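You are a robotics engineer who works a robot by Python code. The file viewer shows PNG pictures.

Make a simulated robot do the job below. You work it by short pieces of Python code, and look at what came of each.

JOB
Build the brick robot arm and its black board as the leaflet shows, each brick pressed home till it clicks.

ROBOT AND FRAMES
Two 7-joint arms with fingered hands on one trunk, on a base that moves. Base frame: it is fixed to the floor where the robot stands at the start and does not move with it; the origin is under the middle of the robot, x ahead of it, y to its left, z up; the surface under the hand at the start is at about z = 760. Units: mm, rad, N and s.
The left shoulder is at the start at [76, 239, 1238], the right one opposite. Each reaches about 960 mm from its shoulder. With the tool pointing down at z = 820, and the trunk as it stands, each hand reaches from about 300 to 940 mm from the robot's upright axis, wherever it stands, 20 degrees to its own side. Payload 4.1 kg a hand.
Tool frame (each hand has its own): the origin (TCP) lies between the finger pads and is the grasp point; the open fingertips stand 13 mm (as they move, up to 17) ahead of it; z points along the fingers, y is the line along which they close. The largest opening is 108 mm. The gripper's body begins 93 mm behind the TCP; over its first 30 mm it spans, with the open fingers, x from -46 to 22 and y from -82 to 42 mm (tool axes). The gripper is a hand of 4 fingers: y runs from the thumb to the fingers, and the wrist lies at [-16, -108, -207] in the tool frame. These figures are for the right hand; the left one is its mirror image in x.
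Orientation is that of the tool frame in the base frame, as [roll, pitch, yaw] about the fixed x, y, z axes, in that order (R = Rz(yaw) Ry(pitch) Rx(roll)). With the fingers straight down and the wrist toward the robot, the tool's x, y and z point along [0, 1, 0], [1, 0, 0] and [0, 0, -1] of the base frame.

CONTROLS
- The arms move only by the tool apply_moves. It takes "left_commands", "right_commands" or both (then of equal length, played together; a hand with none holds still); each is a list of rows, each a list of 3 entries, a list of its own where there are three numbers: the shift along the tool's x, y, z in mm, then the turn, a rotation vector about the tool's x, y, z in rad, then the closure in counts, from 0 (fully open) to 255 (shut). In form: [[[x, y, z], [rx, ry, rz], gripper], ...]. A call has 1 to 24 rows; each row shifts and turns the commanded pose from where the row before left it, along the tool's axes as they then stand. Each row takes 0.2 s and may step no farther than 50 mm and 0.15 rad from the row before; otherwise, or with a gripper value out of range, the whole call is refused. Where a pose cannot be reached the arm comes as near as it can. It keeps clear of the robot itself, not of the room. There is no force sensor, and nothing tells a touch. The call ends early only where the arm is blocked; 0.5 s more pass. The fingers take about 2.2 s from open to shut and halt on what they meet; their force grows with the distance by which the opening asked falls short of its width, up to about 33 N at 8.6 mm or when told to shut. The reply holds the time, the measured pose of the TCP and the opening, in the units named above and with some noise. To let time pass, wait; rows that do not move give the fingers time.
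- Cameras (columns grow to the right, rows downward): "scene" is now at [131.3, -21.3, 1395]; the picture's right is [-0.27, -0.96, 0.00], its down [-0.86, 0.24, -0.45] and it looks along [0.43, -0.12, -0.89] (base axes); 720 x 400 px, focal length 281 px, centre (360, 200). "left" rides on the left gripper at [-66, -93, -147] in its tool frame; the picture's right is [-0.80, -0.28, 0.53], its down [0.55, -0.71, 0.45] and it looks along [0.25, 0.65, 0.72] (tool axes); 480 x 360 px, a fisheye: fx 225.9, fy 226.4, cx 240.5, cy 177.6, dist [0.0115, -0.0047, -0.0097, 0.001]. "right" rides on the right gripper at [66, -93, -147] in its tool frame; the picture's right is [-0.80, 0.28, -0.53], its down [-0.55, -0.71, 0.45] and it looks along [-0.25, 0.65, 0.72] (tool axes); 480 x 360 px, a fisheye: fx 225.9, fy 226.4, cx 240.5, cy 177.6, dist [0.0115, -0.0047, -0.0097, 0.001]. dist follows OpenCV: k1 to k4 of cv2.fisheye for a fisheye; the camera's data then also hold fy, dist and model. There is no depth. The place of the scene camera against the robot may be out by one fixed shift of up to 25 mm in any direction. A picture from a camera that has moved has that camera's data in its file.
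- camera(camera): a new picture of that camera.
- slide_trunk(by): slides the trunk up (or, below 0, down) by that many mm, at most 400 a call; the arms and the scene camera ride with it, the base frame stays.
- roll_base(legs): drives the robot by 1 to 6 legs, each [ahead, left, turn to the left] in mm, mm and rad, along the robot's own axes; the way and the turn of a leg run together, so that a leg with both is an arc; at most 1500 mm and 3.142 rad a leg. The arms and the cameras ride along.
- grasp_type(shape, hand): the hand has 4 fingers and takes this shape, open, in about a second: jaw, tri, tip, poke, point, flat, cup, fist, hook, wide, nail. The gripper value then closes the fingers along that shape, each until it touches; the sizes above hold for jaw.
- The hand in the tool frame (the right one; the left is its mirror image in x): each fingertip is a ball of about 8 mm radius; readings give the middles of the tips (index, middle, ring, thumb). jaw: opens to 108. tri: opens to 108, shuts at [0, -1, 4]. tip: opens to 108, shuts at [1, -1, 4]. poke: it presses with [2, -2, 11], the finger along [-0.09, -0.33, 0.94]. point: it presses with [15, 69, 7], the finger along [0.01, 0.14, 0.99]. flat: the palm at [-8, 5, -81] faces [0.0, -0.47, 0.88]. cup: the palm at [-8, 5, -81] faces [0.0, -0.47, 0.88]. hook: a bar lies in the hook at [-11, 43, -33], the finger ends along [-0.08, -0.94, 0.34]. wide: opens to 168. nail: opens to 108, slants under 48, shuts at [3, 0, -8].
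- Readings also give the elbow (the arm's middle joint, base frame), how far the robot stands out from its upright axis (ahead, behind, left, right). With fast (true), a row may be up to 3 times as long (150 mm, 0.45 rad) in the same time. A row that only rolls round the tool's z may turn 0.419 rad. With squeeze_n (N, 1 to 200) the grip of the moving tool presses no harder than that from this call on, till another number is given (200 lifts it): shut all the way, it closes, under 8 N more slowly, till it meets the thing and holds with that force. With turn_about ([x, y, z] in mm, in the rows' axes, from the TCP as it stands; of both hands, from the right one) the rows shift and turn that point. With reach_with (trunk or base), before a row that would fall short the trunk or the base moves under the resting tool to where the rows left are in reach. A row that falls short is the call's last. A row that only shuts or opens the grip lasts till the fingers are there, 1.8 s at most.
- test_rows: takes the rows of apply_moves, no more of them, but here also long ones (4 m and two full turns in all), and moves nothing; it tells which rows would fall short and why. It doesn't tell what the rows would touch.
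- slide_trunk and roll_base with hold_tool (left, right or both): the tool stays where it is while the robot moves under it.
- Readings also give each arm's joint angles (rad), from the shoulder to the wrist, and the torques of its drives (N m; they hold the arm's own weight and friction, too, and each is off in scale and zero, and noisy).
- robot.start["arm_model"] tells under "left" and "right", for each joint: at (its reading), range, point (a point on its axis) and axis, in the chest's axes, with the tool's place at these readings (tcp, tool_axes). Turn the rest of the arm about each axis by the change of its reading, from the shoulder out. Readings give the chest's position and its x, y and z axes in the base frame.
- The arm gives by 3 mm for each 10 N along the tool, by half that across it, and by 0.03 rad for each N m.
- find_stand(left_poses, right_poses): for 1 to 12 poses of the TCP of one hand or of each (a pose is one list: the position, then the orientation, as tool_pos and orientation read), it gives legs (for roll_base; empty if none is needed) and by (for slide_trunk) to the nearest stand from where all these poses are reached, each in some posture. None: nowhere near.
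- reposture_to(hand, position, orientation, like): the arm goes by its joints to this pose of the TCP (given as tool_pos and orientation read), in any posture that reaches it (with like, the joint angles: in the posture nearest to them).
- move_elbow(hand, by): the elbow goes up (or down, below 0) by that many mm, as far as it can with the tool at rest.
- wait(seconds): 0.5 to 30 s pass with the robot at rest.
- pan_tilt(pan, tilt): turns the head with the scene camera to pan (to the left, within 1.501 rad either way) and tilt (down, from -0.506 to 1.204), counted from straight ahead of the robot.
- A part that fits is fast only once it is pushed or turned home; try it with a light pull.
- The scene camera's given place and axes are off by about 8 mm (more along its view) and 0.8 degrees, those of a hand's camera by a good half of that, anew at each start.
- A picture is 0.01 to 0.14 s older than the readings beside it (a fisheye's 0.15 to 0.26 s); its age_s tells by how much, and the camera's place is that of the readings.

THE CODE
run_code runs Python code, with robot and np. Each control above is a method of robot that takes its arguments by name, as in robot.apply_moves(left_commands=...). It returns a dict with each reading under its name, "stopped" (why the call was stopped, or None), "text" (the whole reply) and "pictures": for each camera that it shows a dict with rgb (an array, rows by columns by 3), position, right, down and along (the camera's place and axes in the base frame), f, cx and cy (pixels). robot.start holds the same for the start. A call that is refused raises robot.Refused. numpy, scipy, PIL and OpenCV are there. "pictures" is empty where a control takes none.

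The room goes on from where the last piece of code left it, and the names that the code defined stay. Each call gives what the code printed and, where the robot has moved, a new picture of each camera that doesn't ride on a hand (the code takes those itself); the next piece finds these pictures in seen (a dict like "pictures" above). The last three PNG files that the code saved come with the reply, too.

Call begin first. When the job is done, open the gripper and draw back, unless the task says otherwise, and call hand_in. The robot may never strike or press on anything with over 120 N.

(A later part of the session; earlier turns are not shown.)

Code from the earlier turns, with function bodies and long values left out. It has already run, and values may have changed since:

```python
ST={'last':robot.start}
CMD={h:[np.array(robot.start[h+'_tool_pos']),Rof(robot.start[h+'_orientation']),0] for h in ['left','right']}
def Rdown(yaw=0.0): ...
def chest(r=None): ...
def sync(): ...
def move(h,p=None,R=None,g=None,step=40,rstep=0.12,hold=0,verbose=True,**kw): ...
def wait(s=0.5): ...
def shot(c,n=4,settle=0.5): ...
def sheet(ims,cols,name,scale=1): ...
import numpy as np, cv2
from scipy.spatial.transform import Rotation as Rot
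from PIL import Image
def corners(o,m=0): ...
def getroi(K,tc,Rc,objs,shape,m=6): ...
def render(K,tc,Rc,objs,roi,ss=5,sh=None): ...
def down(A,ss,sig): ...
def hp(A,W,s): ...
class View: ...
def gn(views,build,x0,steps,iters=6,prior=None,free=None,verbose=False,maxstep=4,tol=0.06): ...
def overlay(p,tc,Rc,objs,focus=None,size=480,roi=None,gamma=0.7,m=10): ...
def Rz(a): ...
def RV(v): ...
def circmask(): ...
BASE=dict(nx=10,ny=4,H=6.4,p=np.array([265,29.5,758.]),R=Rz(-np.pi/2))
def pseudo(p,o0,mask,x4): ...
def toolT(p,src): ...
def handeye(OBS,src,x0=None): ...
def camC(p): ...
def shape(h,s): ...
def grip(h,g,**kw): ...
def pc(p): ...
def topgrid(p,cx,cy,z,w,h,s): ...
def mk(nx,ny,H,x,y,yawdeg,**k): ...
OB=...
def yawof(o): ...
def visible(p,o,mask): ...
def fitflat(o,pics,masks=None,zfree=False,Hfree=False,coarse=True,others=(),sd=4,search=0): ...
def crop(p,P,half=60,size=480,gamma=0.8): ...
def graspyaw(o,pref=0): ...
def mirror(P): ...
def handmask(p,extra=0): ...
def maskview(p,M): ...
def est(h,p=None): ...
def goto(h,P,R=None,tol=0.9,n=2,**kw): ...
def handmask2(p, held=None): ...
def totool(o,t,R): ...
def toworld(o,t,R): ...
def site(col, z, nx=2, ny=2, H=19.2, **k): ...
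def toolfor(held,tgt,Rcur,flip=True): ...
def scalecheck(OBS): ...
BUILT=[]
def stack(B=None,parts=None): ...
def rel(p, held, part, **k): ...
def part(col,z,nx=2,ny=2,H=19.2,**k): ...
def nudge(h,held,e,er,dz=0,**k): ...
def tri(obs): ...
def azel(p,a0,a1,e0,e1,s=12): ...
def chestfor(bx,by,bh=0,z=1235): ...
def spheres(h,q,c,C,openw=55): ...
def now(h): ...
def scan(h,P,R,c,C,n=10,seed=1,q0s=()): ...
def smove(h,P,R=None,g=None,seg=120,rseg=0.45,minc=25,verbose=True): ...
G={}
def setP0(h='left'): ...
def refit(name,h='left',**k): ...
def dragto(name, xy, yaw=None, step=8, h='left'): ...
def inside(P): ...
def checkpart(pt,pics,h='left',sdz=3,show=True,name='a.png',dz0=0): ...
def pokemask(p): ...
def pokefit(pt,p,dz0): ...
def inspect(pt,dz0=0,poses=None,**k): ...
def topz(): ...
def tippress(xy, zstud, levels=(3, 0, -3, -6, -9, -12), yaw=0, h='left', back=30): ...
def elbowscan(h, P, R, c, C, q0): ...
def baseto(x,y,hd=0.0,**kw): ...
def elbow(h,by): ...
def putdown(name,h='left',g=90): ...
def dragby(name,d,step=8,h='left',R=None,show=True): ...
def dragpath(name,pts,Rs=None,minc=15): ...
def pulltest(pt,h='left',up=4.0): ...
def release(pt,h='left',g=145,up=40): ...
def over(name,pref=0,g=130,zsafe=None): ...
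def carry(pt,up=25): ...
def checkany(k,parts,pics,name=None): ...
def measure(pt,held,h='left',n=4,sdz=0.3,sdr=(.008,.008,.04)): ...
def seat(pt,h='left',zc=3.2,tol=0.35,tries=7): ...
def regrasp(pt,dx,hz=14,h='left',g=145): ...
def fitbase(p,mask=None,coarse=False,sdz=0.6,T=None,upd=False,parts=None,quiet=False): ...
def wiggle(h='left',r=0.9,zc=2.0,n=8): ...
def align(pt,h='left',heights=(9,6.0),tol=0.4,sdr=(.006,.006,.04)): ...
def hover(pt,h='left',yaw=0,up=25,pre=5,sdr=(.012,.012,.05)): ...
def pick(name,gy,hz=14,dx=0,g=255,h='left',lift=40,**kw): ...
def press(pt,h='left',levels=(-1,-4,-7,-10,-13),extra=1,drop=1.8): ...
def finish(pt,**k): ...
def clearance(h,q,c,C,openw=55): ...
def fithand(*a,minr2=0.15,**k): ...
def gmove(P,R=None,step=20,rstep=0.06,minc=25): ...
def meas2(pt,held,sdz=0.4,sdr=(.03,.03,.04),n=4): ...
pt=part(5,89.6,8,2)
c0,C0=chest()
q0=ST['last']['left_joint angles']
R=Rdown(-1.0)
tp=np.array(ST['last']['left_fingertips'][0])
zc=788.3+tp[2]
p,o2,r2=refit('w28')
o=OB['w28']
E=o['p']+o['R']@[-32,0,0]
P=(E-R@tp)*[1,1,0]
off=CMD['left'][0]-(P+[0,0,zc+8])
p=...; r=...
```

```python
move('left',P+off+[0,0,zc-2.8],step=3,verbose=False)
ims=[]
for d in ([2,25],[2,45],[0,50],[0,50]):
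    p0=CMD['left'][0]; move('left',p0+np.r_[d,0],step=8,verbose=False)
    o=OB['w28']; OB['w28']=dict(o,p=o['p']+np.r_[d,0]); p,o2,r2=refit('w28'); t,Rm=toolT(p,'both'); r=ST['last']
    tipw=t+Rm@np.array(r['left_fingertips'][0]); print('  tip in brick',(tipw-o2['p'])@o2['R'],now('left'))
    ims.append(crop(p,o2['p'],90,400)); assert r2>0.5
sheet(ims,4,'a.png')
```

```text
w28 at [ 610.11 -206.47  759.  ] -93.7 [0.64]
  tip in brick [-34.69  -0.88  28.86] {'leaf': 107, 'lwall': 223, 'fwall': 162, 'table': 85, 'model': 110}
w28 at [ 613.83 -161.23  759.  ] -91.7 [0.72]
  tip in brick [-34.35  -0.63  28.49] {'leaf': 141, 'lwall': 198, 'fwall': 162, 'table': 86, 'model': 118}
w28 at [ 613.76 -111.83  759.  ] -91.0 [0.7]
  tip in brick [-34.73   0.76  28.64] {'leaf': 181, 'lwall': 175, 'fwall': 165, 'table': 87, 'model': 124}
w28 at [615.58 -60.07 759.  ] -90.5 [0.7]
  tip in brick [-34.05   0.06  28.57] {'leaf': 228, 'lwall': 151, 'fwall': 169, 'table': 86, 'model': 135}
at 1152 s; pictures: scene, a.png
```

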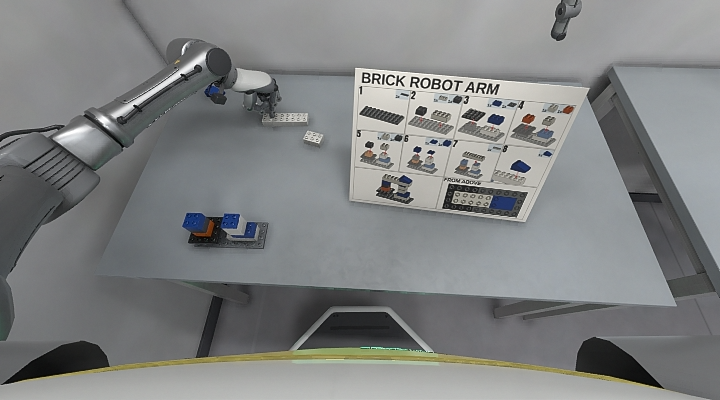

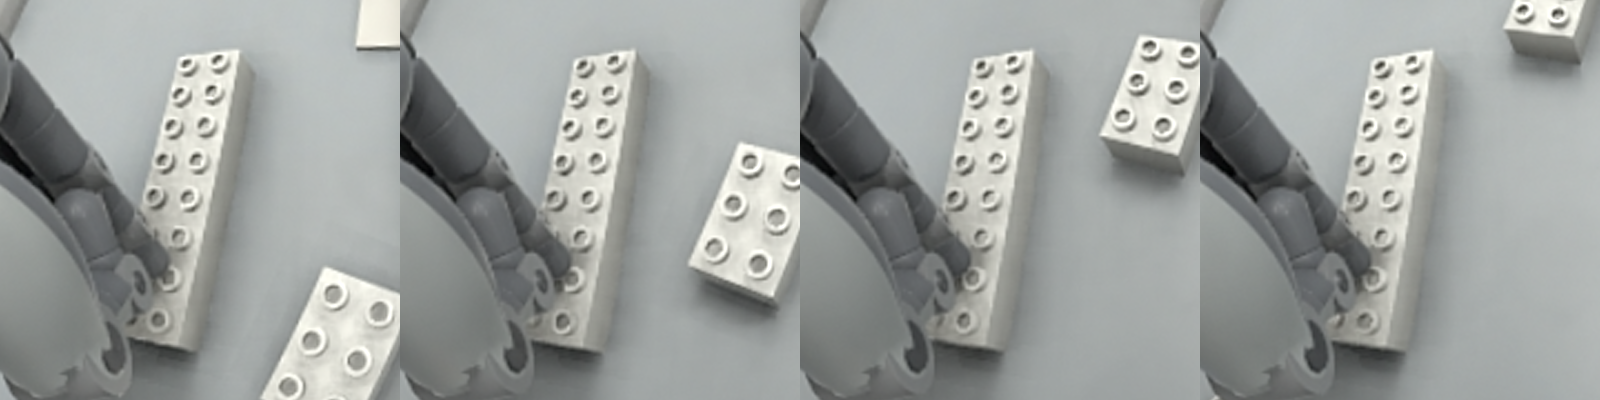

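```python
move('left',CMD['left'][0]+[0,0,8],step=4,verbose=False); smove('left',CMD['left'][0]+[0,0,50],verbose=False)
shape('left','tri'); grip('left',120)
gy=graspyaw(OB['w28'],0); print(np.degrees(gy))
smove('left',np.r_[OB['w28']['p'][:2],845],Rdown(gy))
```

```text
-0.527872925399242
left at [617.2 -59.  846. ] {'leaf': 109, 'lwall': 189, 'fwall': 167, 'table': 142, 'model': 87} q [0.648, 0.593, -0.731, 1.651, 0.386, -1.281, 0.873]
at 1161 s; pictures: scene
```

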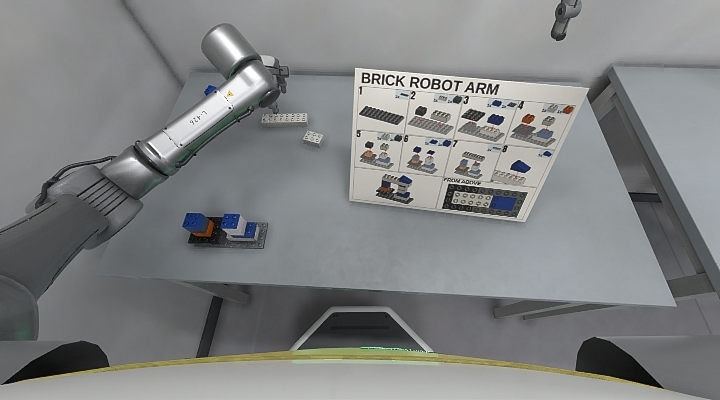

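```python
elbow('left',60); sync()
smove('left',np.r_[OB['w28']['p'][:2],818],Rdown(gy))
hl=pick('w28',gy,hz=12.5,dx=6,lift=40,squeeze_n=20); print(now('left'))
```

```text
elbow [248.9, 184.1, 1058.8] [0.785, 0.752, -1.007, 1.676, 0.489, -1.168, 1.098] {'leaf': 109, 'lwall': 151, 'fwall': 167, 'table': 141, 'model': 148} None
left at [615.8 -60.2 816.4] {'leaf': 112, 'lwall': 156, 'fwall': 169, 'table': 112, 'model': 129} q [0.75, 0.726, -1.016, 1.627, 0.456, -1.108, 1.089]
seen at [613.87 -58.98 759.  ] -90.0 moved [-1.71  1.08  0.  ] [0.79]
left goto [613.87 -52.98 797.5 ] left over [0.54 0.15 0.88] [ 5.   -3.1   6.51] cmd offset [0. 0. 0.]
gap 25.3 [[-8.8, 19.0, 3.5], [9.6, 17.9, 3.6], [26.6, -8.1, -66.3], [1.3, -23.7, 2.9]]
gap 25.1
expected [-6.08  1.4  17.04]
in hand p [-5.91 -1.5  16.64] tilt [  0.9  -19.16] yaw 179.36 change [ 0.25 -3.12 -0.39] [-15.7   -5.87  -4.2 ] r2 0.81
in hand p [-5.9  -1.8  16.42] tilt [  4.89 -12.84] yaw 179.23 change [ 0.06 -0.22 -0.23] [ 6.32 -4.02 -2.23] r2 0.77
{'leaf': 117, 'lwall': 153, 'fwall': 170, 'table': 110, 'model': 128}
at 1170 s; pictures: scene, c.png
```

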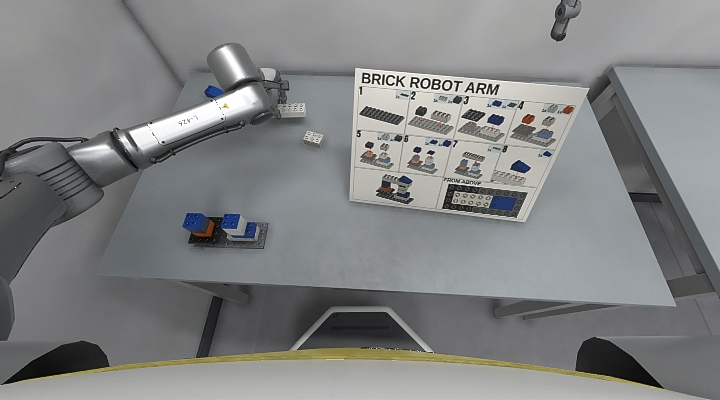

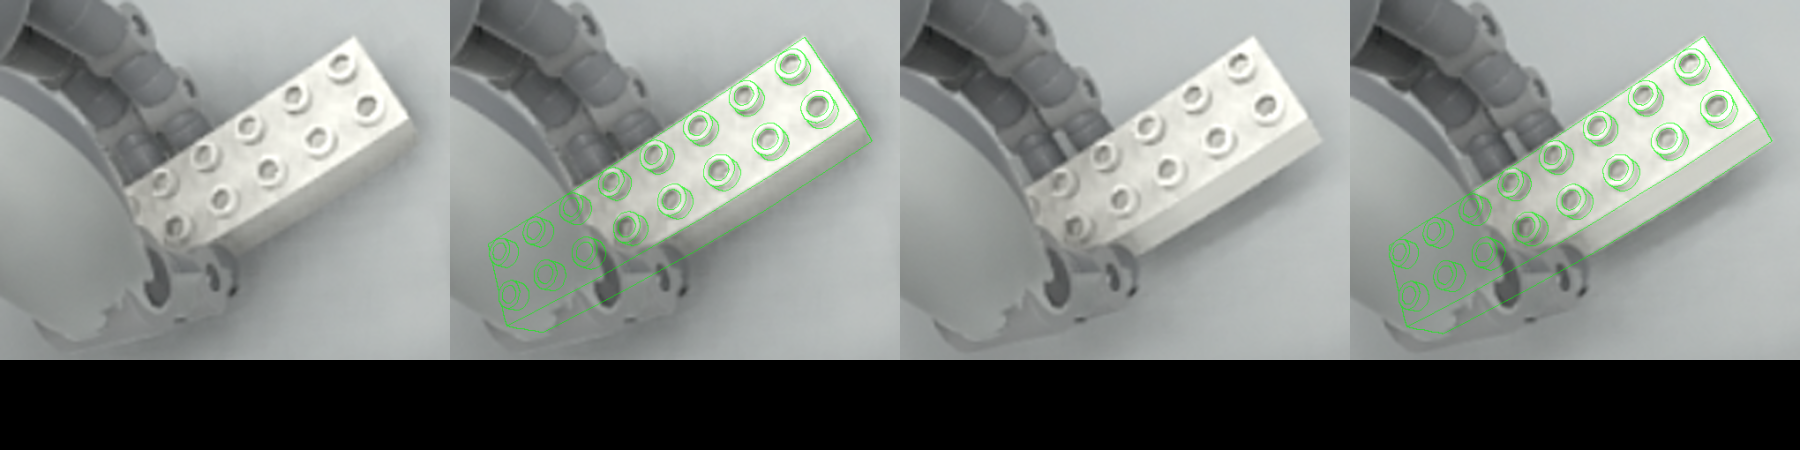

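```python
smove('left',[600,-30,915])
baseto(-260,-230,0); sync()
elbow('left',-110); sync()
carry(pt); print(G['P0'],now('left'))
```

```text
left at [598.7 -30.9 914.8] {'leaf': 144, 'lwall': 113, 'fwall': 187, 'table': 210, 'model': 197} q [0.805, 0.885, -0.932, 1.852, 0.602, -1.26, 1.082]
base [-258.0, -231.3, 0.001] None L [438.2, 2.4, 916.5] R [281.1, -480.4, 1169.5]
    {'leaf': 229, 'lwall': 91, 'fwall': 348, 'table': 211, 'model': 188} {'leaf': 211, 'lwall': 787, 'fwall': 476, 'table': 463, 'model': 610} []
elbow [56.4, 166.7, 982.2] [0.595, 0.536, -0.463, 1.801, 0.393, -1.508, 0.681] {'leaf': 228, 'lwall': 179, 'fwall': 348, 'table': 179, 'model': 145} None
left at [273.   36.4 894.8] {'leaf': 295, 'lwall': 127, 'fwall': 515, 'table': 190, 'model': 162} q [0.215, 0.648, -0.405, 2.3, 0.342, -1.613, 0.702]
in hand p [-6.09 -1.97 16.48] tilt [-5.35 -1.6 ] yaw 179.76 change [-0.32 -0.01  0.06] [11.24 10.3   9.21] r2 0.65
plate [268.53  29.5  760.07] -92.2 r2 0.71
  brick must move [ -2.01  -0.17 -24.84] turn(mrad) [-11.91 -11.8    4.86]
  brick must move [ -2.04  -0.21 -24.73] turn(mrad) [-11.91 -11.8    4.65]
in hand p [-6.08 -1.92 16.54] tilt [-5.57 -1.71] yaw 179.77 change [0.01 0.05 0.06] [-0.11  0.23  0.13] r2 0.65
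  brick must move [ 0.81 -0.37 -8.18] turn(mrad) [-2.44  2.19  6.17]
in hand p [-6.09 -1.9  16.58] tilt [-5.13 -1.58] yaw 179.78 change [0.01 0.06 0.09] [ 0.02 -0.22  0.45] r2 0.67
  brick must move [ 0.82 -1.03 -5.15] turn(mrad) [-2.88  0.44 -2.25]
in hand p [-6.1  -1.94 16.54] tilt [-4.67 -0.99] yaw 179.8 change [-0.    0.04  0.06] [ 0.62 -0.67  0.65] r2 0.67
  brick must move [-0.06  0.41 -5.34] turn(mrad) [-2.52  0.62 -3.52]
in hand p [-6.1  -1.95 16.55] tilt [-4.63 -0.73] yaw 179.79 change [-0.    0.03  0.07] [ 0.88 -0.72  0.49] r2 0.65
  brick must move [-0.13  0.12 -6.5 ] turn(mrad) [ 5.79 -2.24  5.36]
[269.25  34.73 867.06] {'leaf': 290, 'lwall': 132, 'fwall': 518, 'table': 167, 'model': 141}
at 1184 s; pictures: scene, a.png
```

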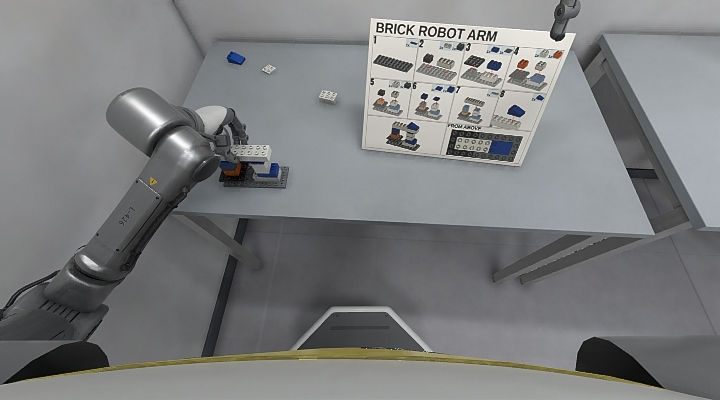

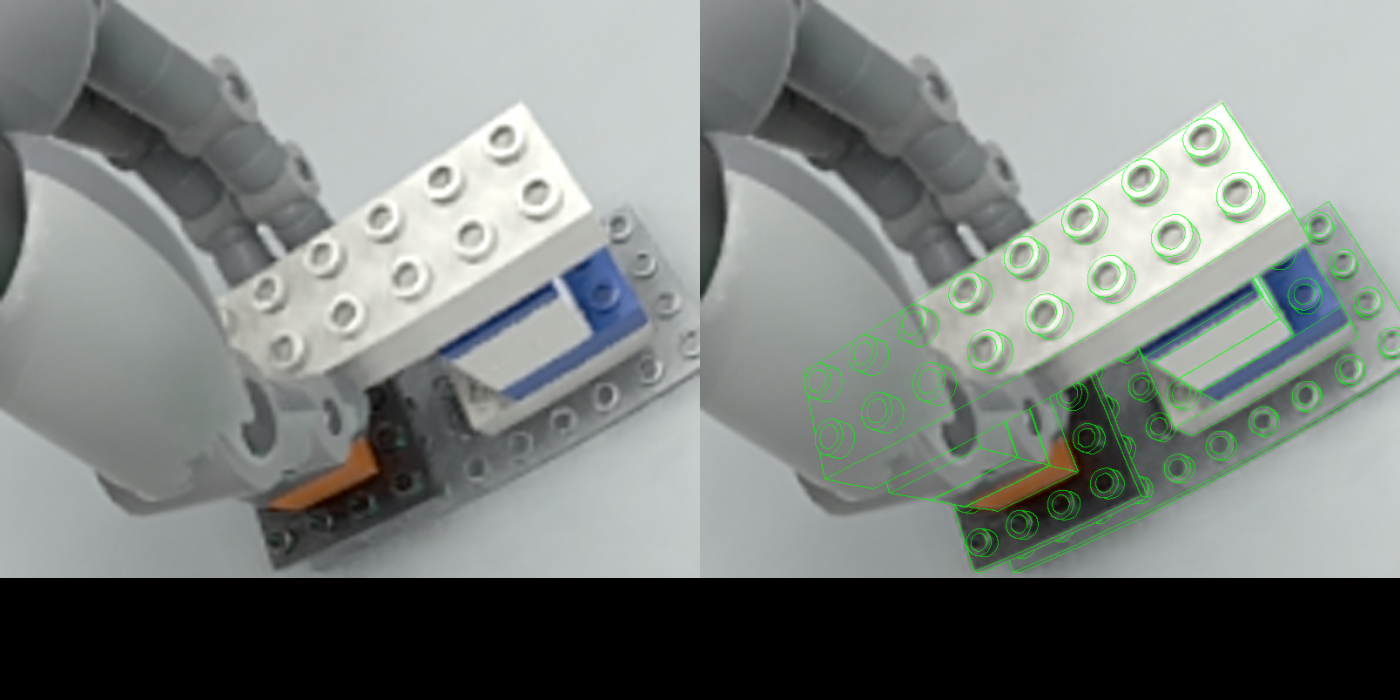

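```python
wiggle(); d,yw,hw=meas2(pt,G['held'],sdz=.3,sdr=(.01,.01,.03))
move('left',G['P0']+[0,0,-1],step=2,verbose=False); d,yw,hw=meas2(pt,G['hlast'],sdz=.3,sdr=(.01,.01,.03))
```

```text
tool z 869.5 off [0.71 0.1  3.75] height 3.25 side 0.64 yaw -13.5 tilt [-0.5  -8.41] r2 0.7 0.69 tq [8.17, 10.09, 5.09, 3.56] gap 23.9
  tool z 868.6 off [0.68 0.27 3.62] height 3.37 side 0.72 yaw -13.7 tilt [ -1.02 -18.86] r2 0.69 0.69 tq [7.29, 8.83, 2.94, 3.13] gap 23.9
at 1192 s; pictures: scene
```

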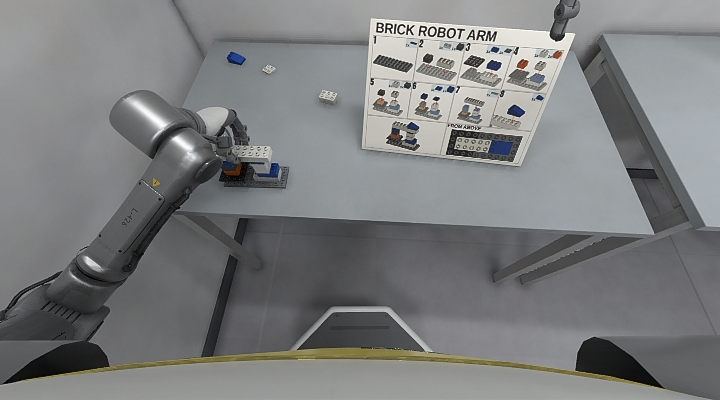

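```python
def correct(d,yw,gain=0.9,zup=6.0):
    held=G['hlast']; move('left',G['P0']+[0,0,zup],step=2.5,verbose=False)
    R0=CMD['left'][1]; R1=Rz(-gain*yw)@R0
    G['P0']=G['P0']-gain*BASE['R']@np.r_[d[:2],0]+(R0-R1)@held['p']
    move('left',G['P0']+[0,0,zup],R1,verbose=False)
move('left',G['P0']+[0,0,6],step=2.5,verbose=False); d,yw,hw=meas2(pt,G['held'],sdz=.15,sdr=(.006,.006,.03))
for i in range(3):
    if np.abs(d[:2]).max()<0.25 and abs(yw)<0.004: break
    correct(d,yw,0.8); d,yw,hw=meas2(pt,G['held'],sdz=.15,sdr=(.006,.006,.03))
move('left',G['P0']+[0,0,2],step=2,verbose=False); d,yw,hw=meas2(pt,G['held'],sdz=.2,sdr=(.01,.01,.03))
```

```text
tool z 871.3 off [ 0.45 -0.15  5.67] height 5.07 side 0.29 yaw -6.5 tilt [-1.08  6.93] r2 0.65 0.7 tq [9.81, 9.32, 6.09, 5.47] gap 23.5
  tool z 871.7 off [-0.13  0.78  6.08] height 7.21 side 0.34 yaw 2.1 tilt [0.68 8.62] r2 0.64 0.7 tq [10.23, 9.07, 5.83, 4.92] gap 23.5
  tool z 871.5 off [-0.8  -0.19  6.  ] height 6.48 side 0.76 yaw 2.0 tilt [-0.09  8.17] r2 0.65 0.69 tq [10.2, 9.39, 5.78, 4.92] gap 23.5
  tool z 871.5 off [-0.65 -0.35  6.56] height 6.69 side 0.73 yaw 2.0 tilt [0.6  8.09] r2 0.65 0.7 tq [10.1, 9.65, 5.42, 5.32] gap 23.5
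  tool z 870.1 off [ 0.58 -0.42  3.77] height 2.7 side 0.24 yaw -19.6 tilt [ 0.58 -4.41] r2 0.71 0.68 tq [9.45, 8.68, 4.92, 4.6] gap 23.9
at 1200 s; pictures: scene
```

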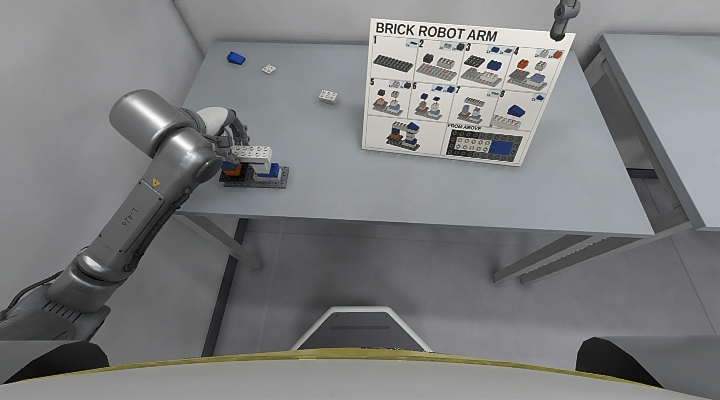

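```python
def det():
    h2=G['hlast']; t,R=toolT(G['p'],'both')
    print('   in hand',h2['p'],h2['R'][:2,2]*1000,round(np.degrees(yawof(h2)),2),'| base',G['B']['p'],round(np.degrees(yawof(G['B'])),2),'| tool',t,Rot.from_matrix(R@Rdown(0).T).as_rotvec()*1000)
det(); p=G['p']; hw_=toworld(G['hlast'],*toolT(p,'both'))
Image.fromarray(overlay(p,*camC(p),stack(G['B'])+[hw_],focus=[len(BUILT)+1],size=900,m=25)).save('a.png')
move('left',G['P0']+[0,0,6],step=2.5,verbose=False); d,yw,hw=meas2(pt,G['held'],sdz=.15,sdr=(.006,.006,.03)); det()
move('left',G['P0']+[0,0,4],step=2.5,verbose=False); d,yw,hw=meas2(pt,G['held'],sdz=.15,sdr=(.006,.006,.03)); det()
move('left',G['P0']+[0,0,2],step=2.5,verbose=False); d,yw,hw=meas2(pt,G['held'],sdz=.15,sdr=(.006,.006,.03)); det()
```

```text
in hand [-6.36 -2.21 16.41] [-9.99 -6.24] -178.62 | base [268.24  28.87 760.35] -92.51 | tool [270.3   34.74 870.07] [ -9.39   2.02 -39.29]
  tool z 872.6 off [ 1.06 -0.69  6.18] height 4.3 side 0.48 yaw -16.4 tilt [-13.5    0.87] r2 0.69 0.7 tq [9.99, 10.02, 5.2, 5.57] gap 23.8
   in hand [-6.53 -2.28 16.45] [ 3.38 -2.07] -178.77 | base [267.63  28.58 760.47] -92.62 | tool [269.49  34.15 872.62] [-10.05   3.21 -40.72]
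  tool z 870.1 off [ 1.15 -0.5   3.95] height 2.24 side 0.66 yaw -17.3 tilt [-0.5  -1.02] r2 0.71 0.68 tq [10.2, 9.6, 5.92, 5.27] gap 23.8
   in hand [-6.38 -2.21 16.54] [-7.78 -3.73] -178.69 | base [268.2   28.24 760.04] -92.59 | tool [270.15  33.53 870.06] [ -8.23   2.88 -39.66]
  tool z 870.0 off [ 0.88 -0.64  3.82] height 2.19 side 0.36 yaw -21.0 tilt [ 0.35 -4.78] r2 0.72 0.68 tq [9.07, 9.35, 5.55, 4.91] gap 23.9
   in hand [-6.46 -2.26 16.38] [-8.92 -6.22] -178.5 | base [267.88  28.56 760.22] -92.58 | tool [269.75  34.21 869.96] [ -8.57   1.6  -39.79]
at 1204 s; pictures: scene, a.png
```

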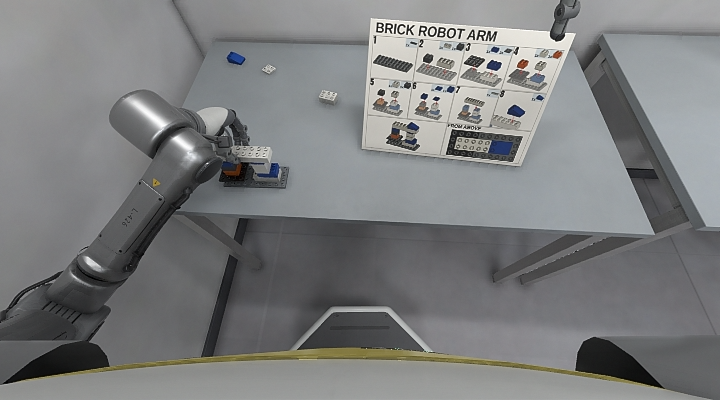

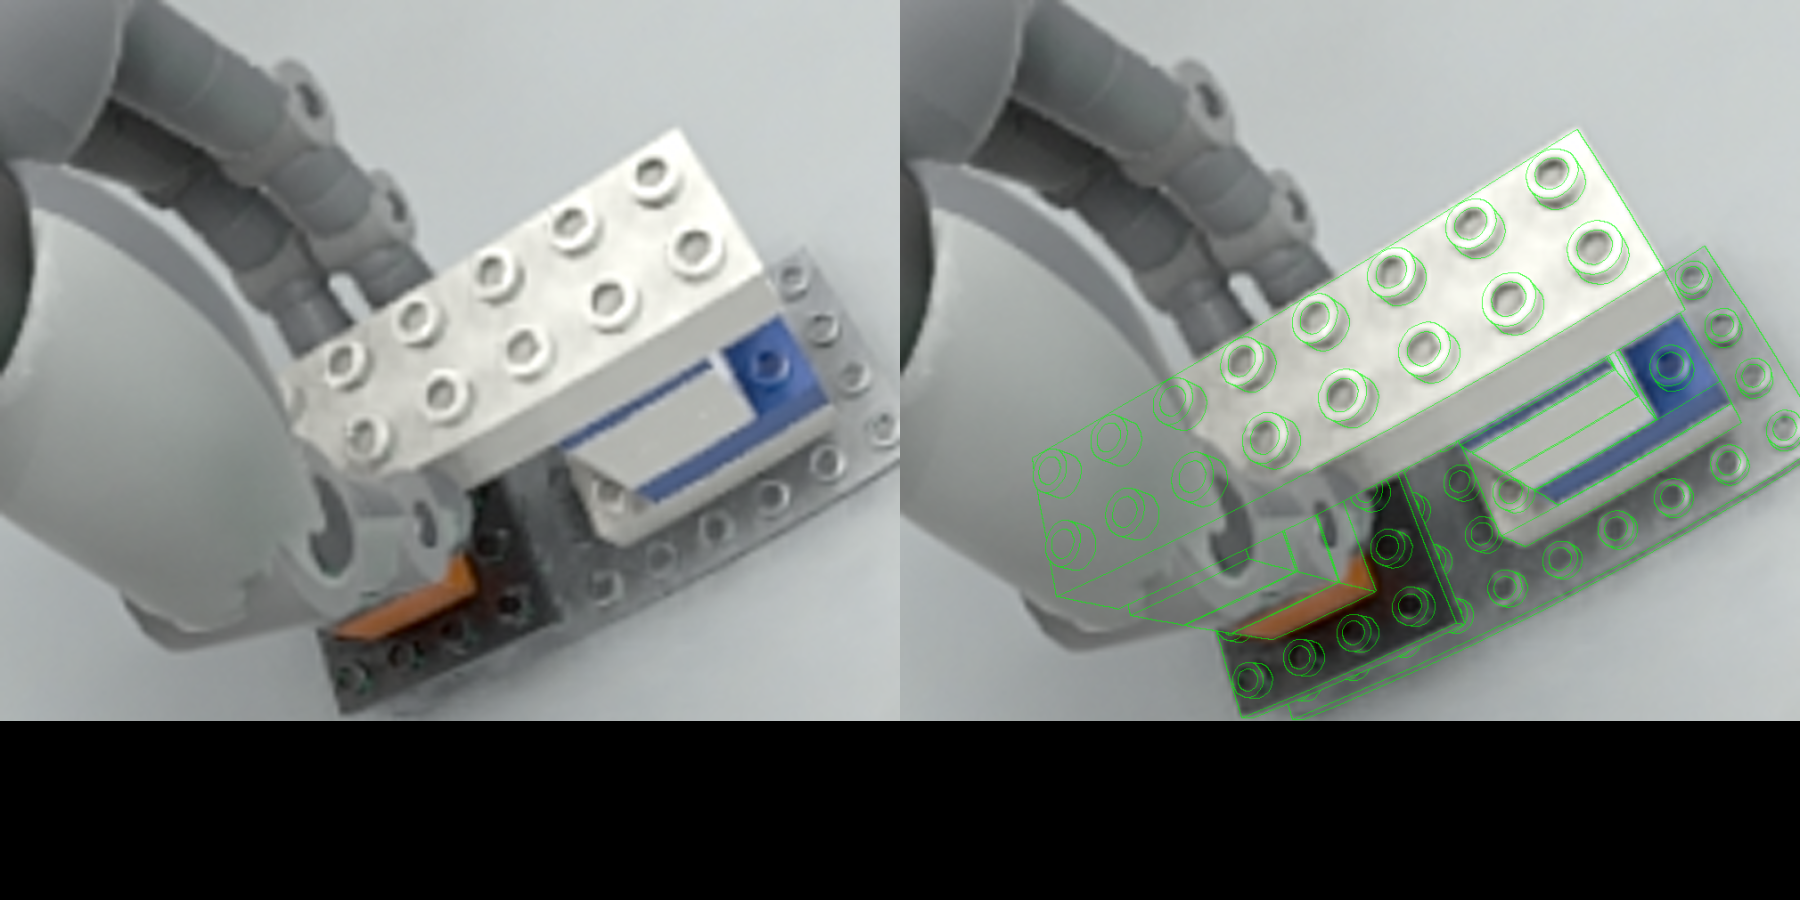

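```python
move('left',G['P0']+[0,0,7],step=2.5,verbose=False); G['held']=G['hlast']; d,yw,hw=meas2(pt,G['held'],sdz=.12,sdr=(.006,.006,.03)); det()
for i in range(4):
    if np.abs(d[:2]).max()<0.3 and abs(yw)<0.004: break
    correct(d,yw,0.7,zup=7); d,yw,hw=meas2(pt,G['held'],sdz=.12,sdr=(.006,.006,.03)); det()
for z in (5.5,4.2,3,1.5):
    move('left',G['P0']+[0,0,z],step=1.5,verbose=False); print(z); d,yw,hw=meas2(pt,G['held'],sdz=.12,sdr=(.008,.008,.03)); det()
```

```text
tool z 872.6 off [ 0.25 -0.86  7.38] height 6.01 side 0.28 yaw -16.6 tilt [-11.93  -0.26] r2 0.68 0.72 tq [10.39, 8.92, 5.3, 5.64] gap 23.8
   in hand [-6.52 -2.29 16.36] [ 1.79 -3.14] -178.78 | base [268.91  28.5  759.31] -92.6 | tool [270.64  34.86 872.58] [-10.08   3.15 -40.56]
  tool z 873.3 off [-0.1   0.85  7.54] height 8.73 side 0.41 yaw 20.5 tilt [-4.27 -4.79] r2 0.65 0.7 tq [9.98, 9.98, 5.6, 5.15] gap 24.0
   in hand [-5.91 -2.04 16.42] [-5.87 -7.05] 179.61 | base [268.67  28.88 759.81] -92.58 | tool [271.8   34.94 873.3 ] [-10.17   2.48 -31.39]
  tool z 872.8 off [-0.14  0.66  7.06] height 8.04 side 0.26 yaw 1.0 tilt [-6.38 -9.93] r2 0.63 0.7 tq [11.0, 9.02, 5.55, 5.25] gap 24.0
   in hand [-6.04 -1.99 16.42] [-2.19 -7.54] 179.91 | base [268.04  29.21 759.76] -92.58 | tool [270.95  35.4  872.79] [ -8.61  -2.2  -45.48]
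  tool z 873.6 off [ 0.5  -0.67  7.96] height 6.66 side 0.03 yaw 0.7 tilt [ -6.19 -10.92] r2 0.63 0.69 tq [10.91, 9.41, 5.98, 5.2] gap 24.0
   in hand [-6.01 -2.   16.43] [-3.16 -7.02] 179.88 | base [268.29  28.98 759.64] -92.59 | tool [269.82  34.58 873.58] [ -9.42  -3.69 -46.44]
  tool z 872.6 off [0.12 0.23 7.05] height 7.24 side 0.23 yaw 0.6 tilt [ -6.33 -11.02] r2 0.64 0.71 tq [10.81, 10.12, 6.16, 5.26] gap 24.0
   in hand [-6.03 -1.99 16.45] [-2.26 -7.  ] 179.9 | base [267.68  28.91 759.59] -92.57 | tool [270.11  34.85 872.64] [ -8.67  -3.83 -45.9 ]
5.5
  tool z 871.8 off [-0.56  0.12  6.37] height 7.01 side 0.4 yaw -0.6 tilt [ -9.93 -10.57] r2 0.63 0.69 tq [10.53, 9.42, 6.02, 5.55] gap 24.0
   in hand [-6.12 -2.07 16.37] [ 0.22 -6.02] 179.99 | base [269.32  28.59 759.53] -92.59 | tool [271.74  35.32 871.82] [ -9.81  -4.33 -46.01]
4.2
  tool z 870.7 off [-0.13  0.17  4.94] height 5.27 side 0.01 yaw -0.5 tilt [ -8.26 -10.  ] r2 0.64 0.69 tq [10.07, 9.23, 5.56, 5.01] gap 24.0
   in hand [-6.09 -2.04 16.4 ] [-0.54 -6.15] 179.97 | base [268.21  28.38 759.77] -92.59 | tool [270.66  34.63 870.66] [ -8.87  -3.65 -46.27]
3
  tool z 869.2 off [0.17 0.26 3.43] height 3.61 side 0.29 yaw -4.5 tilt [-4.7  -9.91] r2 0.67 0.7 tq [10.37, 8.9, 5.43, 4.96] gap 24.0
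   in hand [-6.14 -2.03 16.48] [-3.65 -5.68] -179.76 | base [268.06  28.9  759.76] -92.63 | tool [270.56  34.9  869.23] [ -8.45  -4.04 -46.23]
1.5
  tool z 868.7 off [-0.26  0.45  3.15] height 3.96 side 0.04 yaw 1.8 tilt [ -0.97 -13.12] r2 0.66 0.68 tq [9.04, 9.0, 4.28, 4.23] gap 24.1
   in hand [-6.05 -1.91 16.35] [-7.47 -6.62] -179.75 | base [267.24  28.07 759.66] -92.95 | tool [269.79  34.4  868.72] [ -8.66  -6.29 -45.34]
at 1215 s; pictures: scene
```

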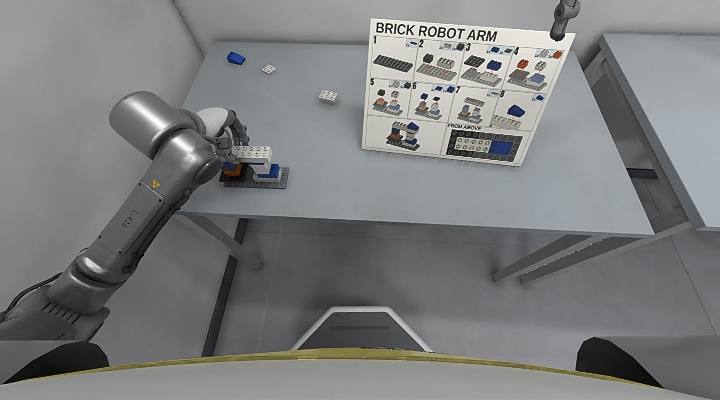

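```python
G['held']=G['hlast']
try:
    dn=press(pt); print(dn)
except Exception as e:
    print('ERR',e)
move('left',G['P0']+[0,0,-1.5],step=4,verbose=False); d,yw,hw=meas2(pt,G['hlast'],sdz=.5,sdr=(.02,.02,.03)); det()
```

```text
cmd -1 tool z 867.1 off [-0.55  0.74  2.16] height 3.6 side 0.03 tilt [  3.31 -11.07] r2 0.67 0.68 tq 7.51 3.72
  cmd -4 tool z 866.5 off [-0.29  0.76  2.52] height 3.74 side 0.2 tilt [ -0.48 -10.31] r2 0.68 0.66 tq 6.51 2.58
  cmd -7 tool z 866.3 off [-0.46  0.85  2.21] height 3.68 side 0.11 tilt [  5.36 -11.68] r2 0.69 0.66 tq 4.33 0.93
  cmd -10 tool z 866.0 off [-0.68  0.67  2.04] height 3.49 side 0.17 tilt [  6.09 -13.38] r2 0.7 0.67 tq 2.74 0.13
no drop
0
  tool z 867.2 off [-0.3   0.36  2.79] height 3.53 side 0.03 yaw 2.8 tilt [  1.05 -15.17] r2 0.68 0.65 tq [8.15, 8.6, 4.04, 4.33] gap 25.0
   in hand [-6.09 -2.5  15.38] [ -8.52 -11.85] -179.71 | base [266.77  27.94 759.43] -92.94 | tool [269.86  34.31 867.16] [ -7.67  -3.16 -43.52]
at 1223 s; pictures: scene, c.png
```

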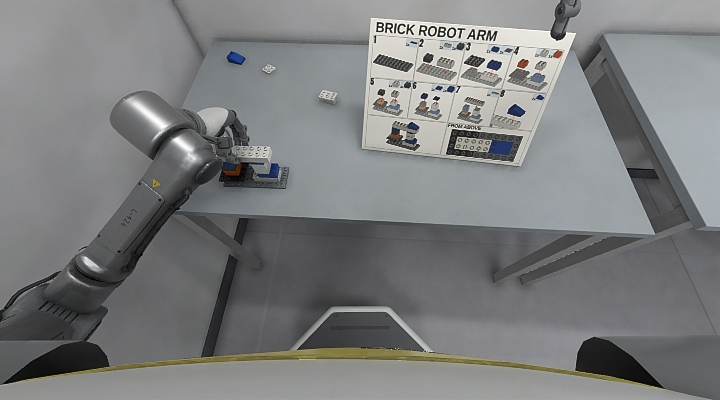

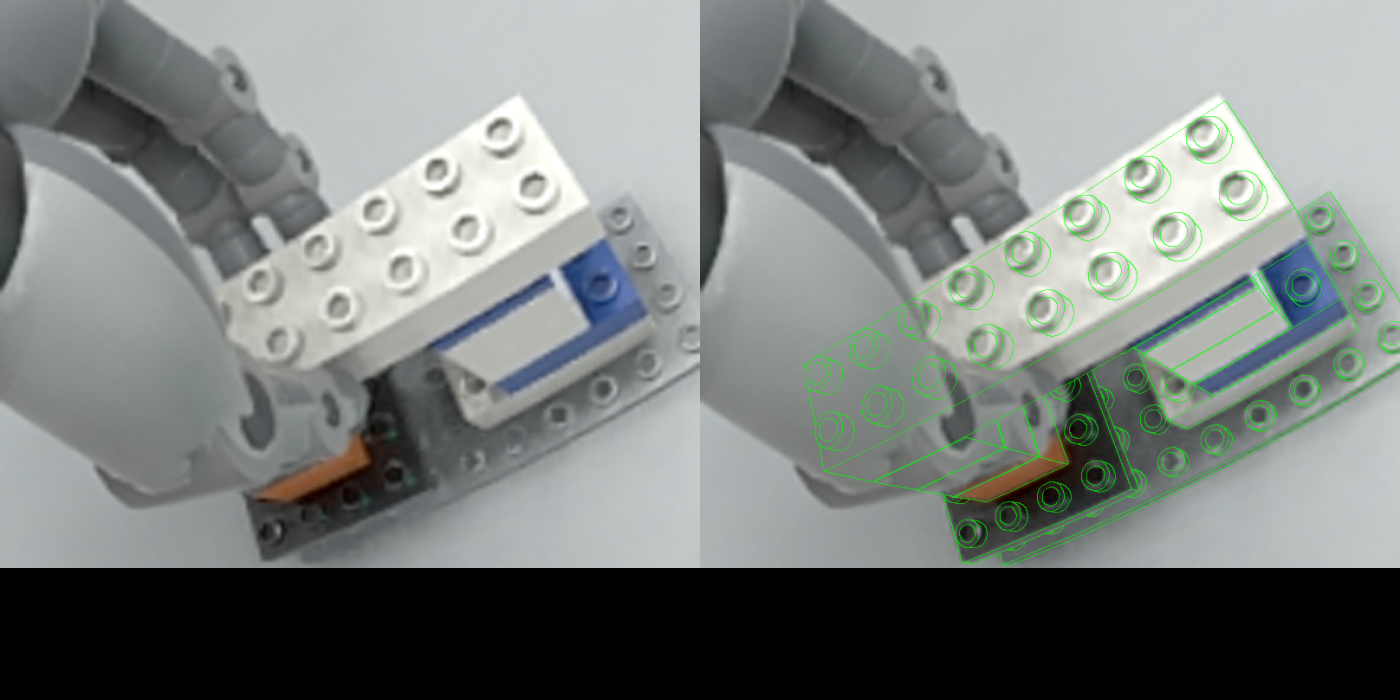

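```python
move('left',G['P0']+[0,0,1.0],step=2,verbose=False); wait(0.5)
grip('left',145); move('left',CMD['left'][0]+[0,0,45],step=12,verbose=False)
elbow('left',-50); sync(); shape('left','tip'); grip('left',100)
x=inspect(pt,dz0=3.3,poses=[([-55,75,30],0),([-10,130,30],-0.9)])
```

```text
elbow [-82.9, 147.4, 893.6] [0.195, 0.396, -0.222, 2.323, 0.251, -1.759, 0.454] {'leaf': 299, 'lwall': 208, 'fwall': 519, 'table': 200, 'model': 178} None
plate [265.38  29.14 762.4 ] -93.46 r2 0.68
plate [265.55  29.18 759.14] -93.36 r2 0.76
plate [266.43  29.57 758.08] -93.31 r2 0.79
part off by [-0.1  -0.    3.31] rot [1.52 2.3  1.29] r2 [0.85, 0.87]
at 1236 s; pictures: scene, a.png
```

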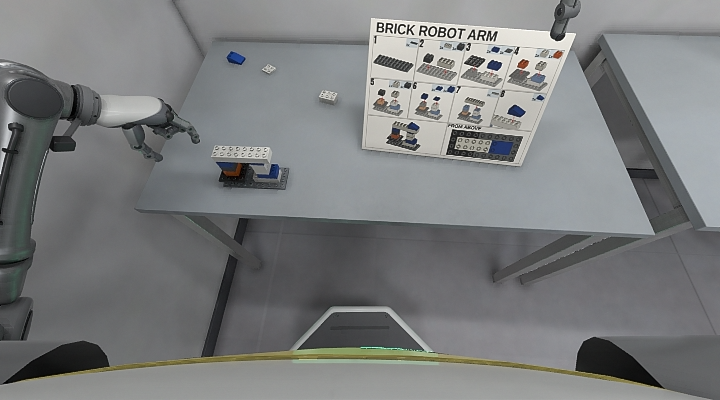

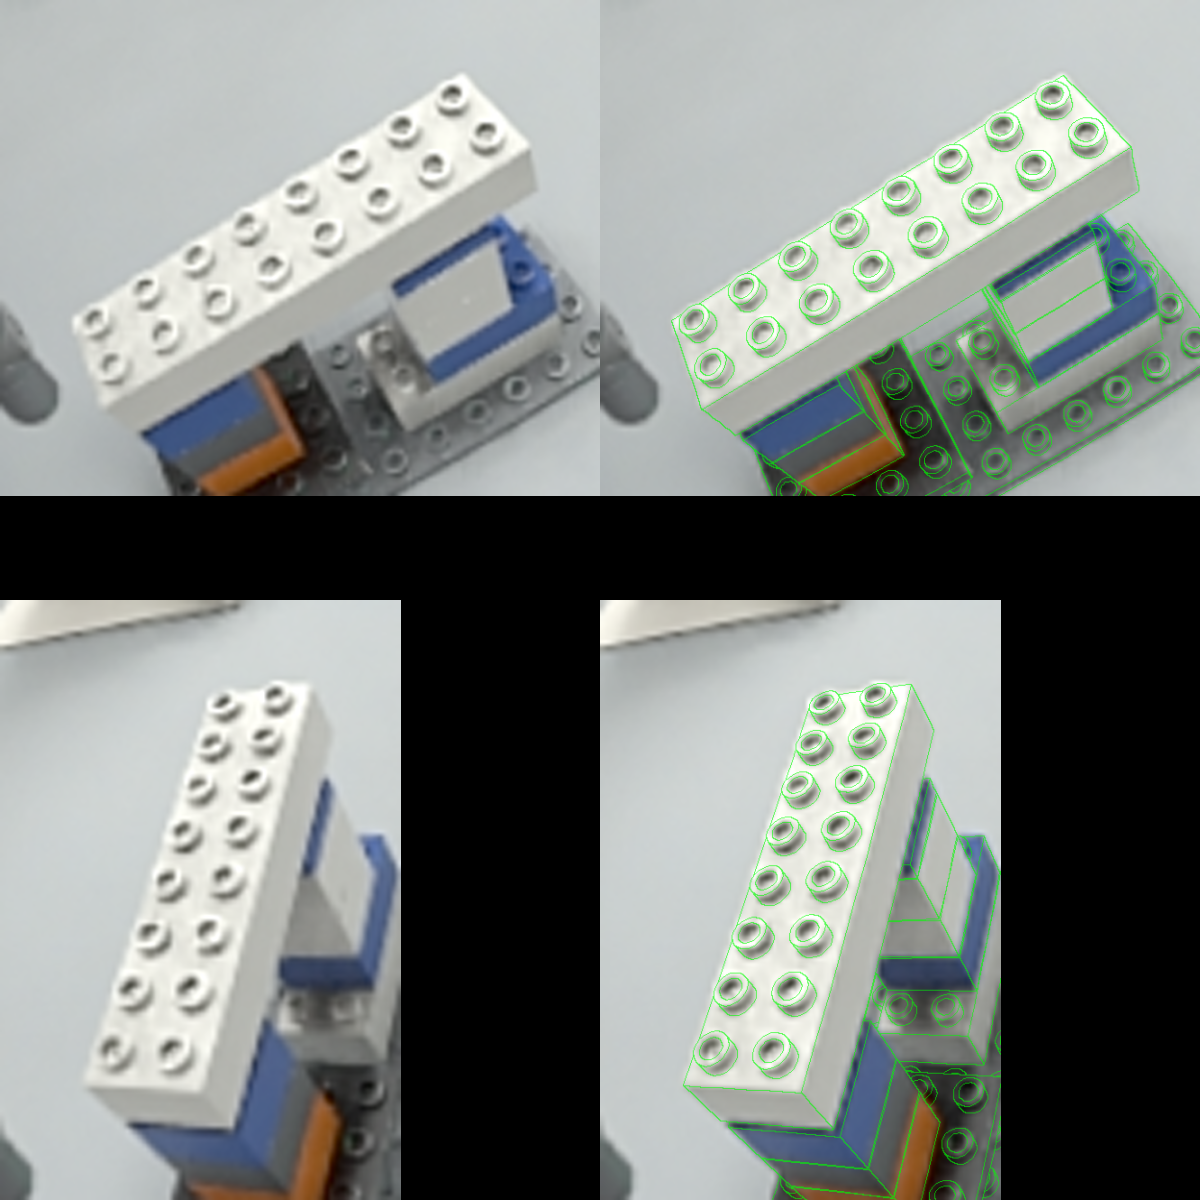

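```python
smove('left',[262,45,925],Rdown(0),verbose=False)
grip('left',255,squeeze_n=25); wait(1.0); print(ST['last']['left_fingertips'])
tippress([-8,0],113.2,levels=(5,1,-3,-6,-9,-12,-14,-16))
```

```text
[[-1.8, 2.3, 4.0], [9.7, -4.5, -60.0], [26.6, -6.8, -68.6], [-0.6, -7.8, 3.2]]
plate [266.24  28.43 762.32] -93.38 r2 0.66
left goto [269.53  37.45 895.2 ] left over [-1.17 -0.35  0.76] [-3.58 -0.37  0.85] cmd offset [-2.84 -0.54  0.79]
5 [-0.21 -0.52  5.24] [-1.8, 2.3, 4.0] [-0.6, -7.8, 3.2] [10.1, 8.02, 4.22, 4.91]
1 [-0.01 -0.98  3.04] [-1.8, 2.3, 4.0] [-0.6, -7.8, 3.2] [8.43, 7.35, 3.26, 3.27]
-3 [-0.17 -0.94  2.84] [-1.8, 2.3, 4.0] [-0.6, -7.8, 3.2] [6.02, 6.7, 1.63, 2.07]
-6 [-0.15 -1.01  2.72] [-1.8, 2.3, 4.0] [-0.6, -7.8, 3.2] [4.15, 6.37, -0.19, -0.23]
-9 [-1.46 -1.5   0.87] [-1.8, 2.3, 4.0] [-0.6, -7.8, 3.2] [3.04, 5.98, -0.3, -0.44]
-12 [-1.04 -0.93  1.01] [-1.8, 2.3, 4.0] [-0.6, -7.8, 3.2] [2.69, 4.77, -2.23, -1.44]
-14 [-0.92 -1.02  0.92] [-1.8, 2.3, 4.0] [-0.6, -7.8, 3.2] [0.39, 3.24, -3.34, -2.54]
-16 [-0.81 -1.06  0.91] [-1.8, 2.3, 4.0] [-0.6, -7.8, 3.2] [-0.03, 3.39, -3.21, -3.54]
at 1265 s; pictures: scene
```

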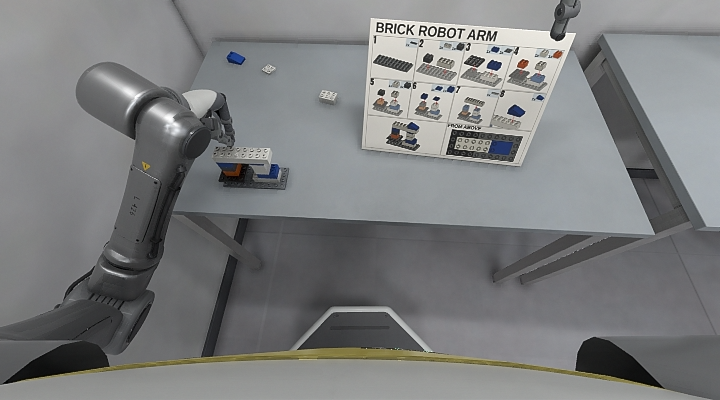

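```python
grip('left',100)
x=inspect(pt,dz0=1.5,poses=[([-55,75,30],0),([-10,130,30],-0.9)])
print('left end',x[2]+48*x[4],'right col',x[2]-32*x[4])
```

```text
plate [266.5   29.6  759.47] -93.36 r2 0.76
plate [266.93  29.59 757.76] -93.35 r2 0.72
plate [266.98  28.93 757.63] -93.36 r2 0.76
part off by [-0.08 -0.03  1.43] rot [5.69 0.31 0.46] r2 [0.84, 0.88]
left end 1.4445659062861635 right col 1.4198244205770474
at 1271 s; pictures: scene, a.png
```

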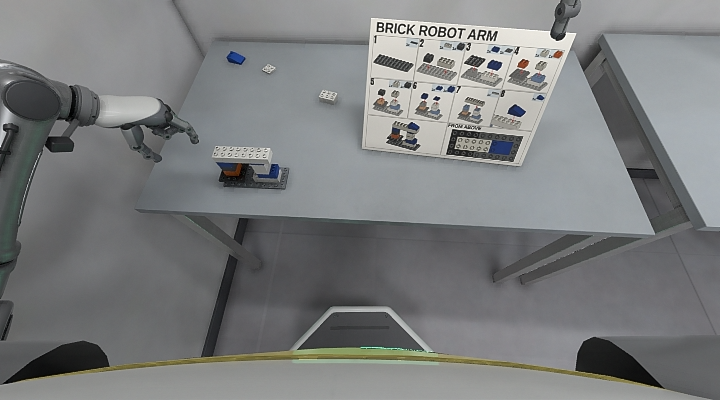

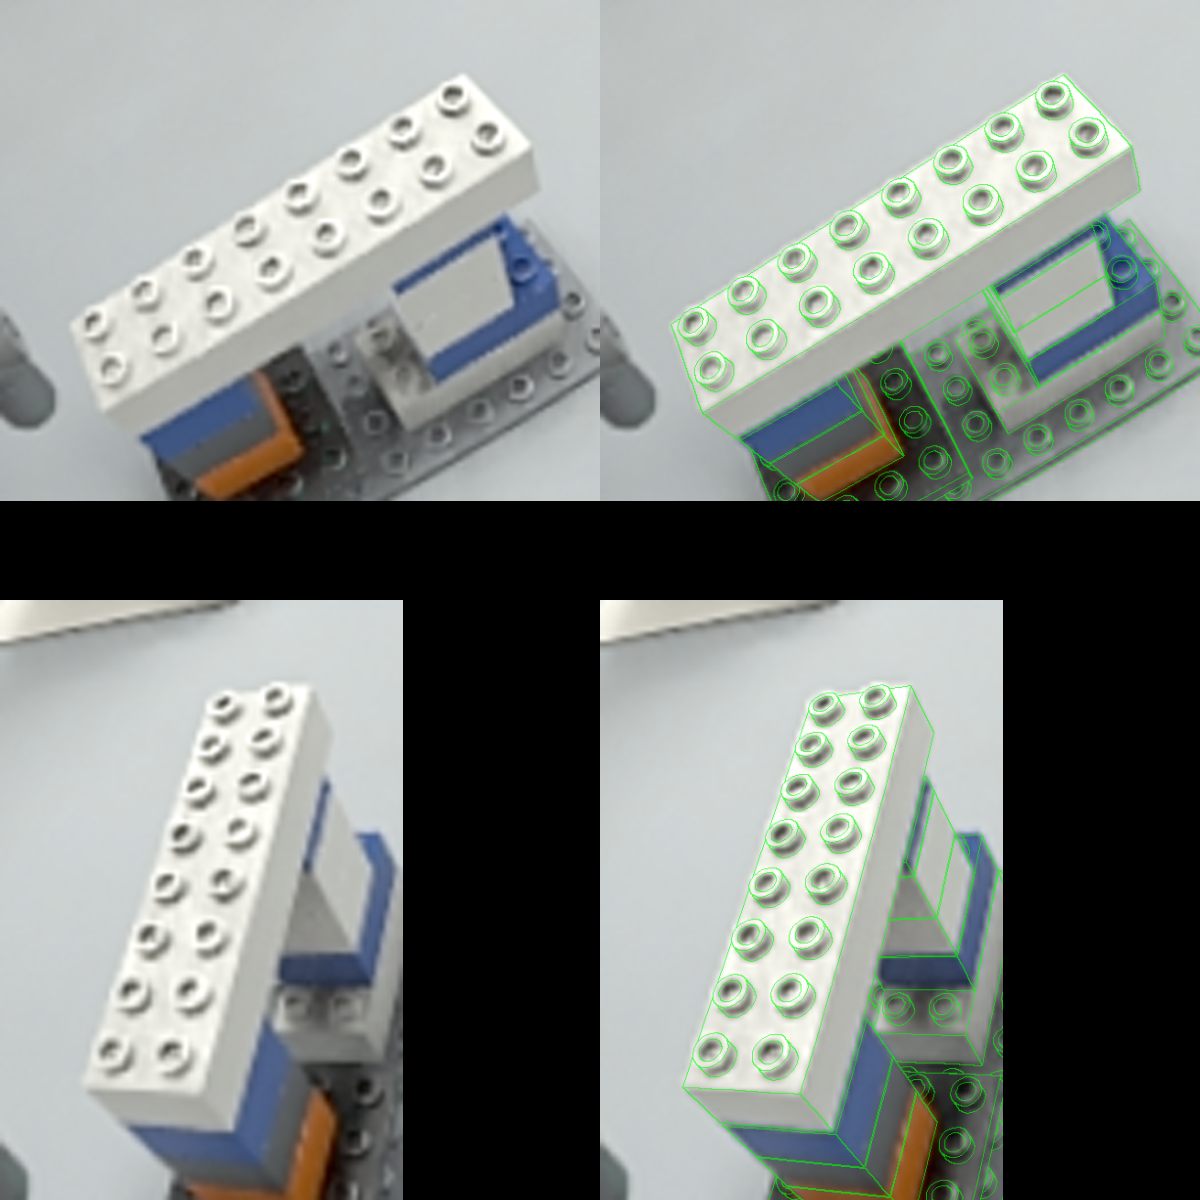

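```python
smove('left',[262,75,925],Rdown(0),verbose=False)
grip('left',255,squeeze_n=25); wait(1.0)
tippress([-48,0],113.2,levels=(3,-1,-5,-8,-11,-14),back=20)
tippress([32,0],113.2,levels=(3,-1,-5,-8,-11,-14),back=20)
```

```text
plate [266.31  28.9  760.05] -93.44 r2 0.7
left goto [272.57  78.81 895.2 ] left over [-0.95 -0.15  1.17] [ 0.92 -2.31 -1.99] cmd offset [-1.32  0.71  0.18]
3 [-0.89  1.28  3.44] [-2.1, 3.9, 3.4] [-1.1, -6.4, 3.1] [10.44, 9.91, 5.48, 4.82]
-1 [-0.13  0.08  0.1 ] [-2.1, 3.9, 3.4] [-1.1, -6.4, 3.1] [8.96, 9.15, 3.45, 4.67]
-5 [-0.06  0.03 -0.13] [-2.1, 3.9, 3.4] [-1.1, -6.4, 3.1] [6.39, 8.53, 2.05, 1.85]
-8 [ 1.89  0.27 -1.45] [-2.1, 3.9, 3.4] [-1.1, -6.4, 3.1] [3.7, 8.43, 0.65, 0.52]
-11 [ 1.25 -0.16 -1.01] [-2.1, 3.9, 3.4] [-1.1, -6.4, 3.1] [1.53, 7.32, -0.07, -1.06]
-14 [ 2.29  0.12 -0.98] [-1.8, 2.8, 4.2] [-1.1, -6.4, 3.1] [-0.42, 6.67, -1.94, -2.23]
plate [265.36  29.13 759.82] -93.1 r2 0.69
left goto [264.61  -1.28 895.2 ] left over [ 0.7  -0.28 -0.26] [-2.12 -1.31  3.27] cmd offset [-1.19  0.35  0.6 ]
3 [-0.26 -0.91  2.38] [-2.1, 4.6, 3.9] [-1.1, -6.4, 3.1] [11.03, 5.8, 3.91, 5.35]
-1 [0.35 0.17 0.73] [-2.1, 4.6, 3.9] [-1.1, -6.4, 3.1] [9.28, 6.43, 3.41, 3.91]
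-5 [0.36 0.09 0.57] [-2.1, 4.6, 3.9] [-1.1, -6.4, 3.1] [6.27, 6.13, 1.34, 2.29]
-8 [ 0.43 -1.01  0.65] [-2.1, 4.6, 3.9] [-1.1, -6.4, 3.1] [4.33, 5.16, 0.25, -0.34]
-11 [ 0.44 -1.06  0.54] [-2.1, 4.6, 3.9] [-1.1, -6.4, 3.1] [2.29, 4.4, -1.4, -1.79]
-14 [ 0.82 -1.29  0.46] [-2.1, 4.6, 3.9] [-1.1, -6.4, 3.1] [1.14, 3.6, -3.39, -3.43]
at 1321 s; pictures: scene
```

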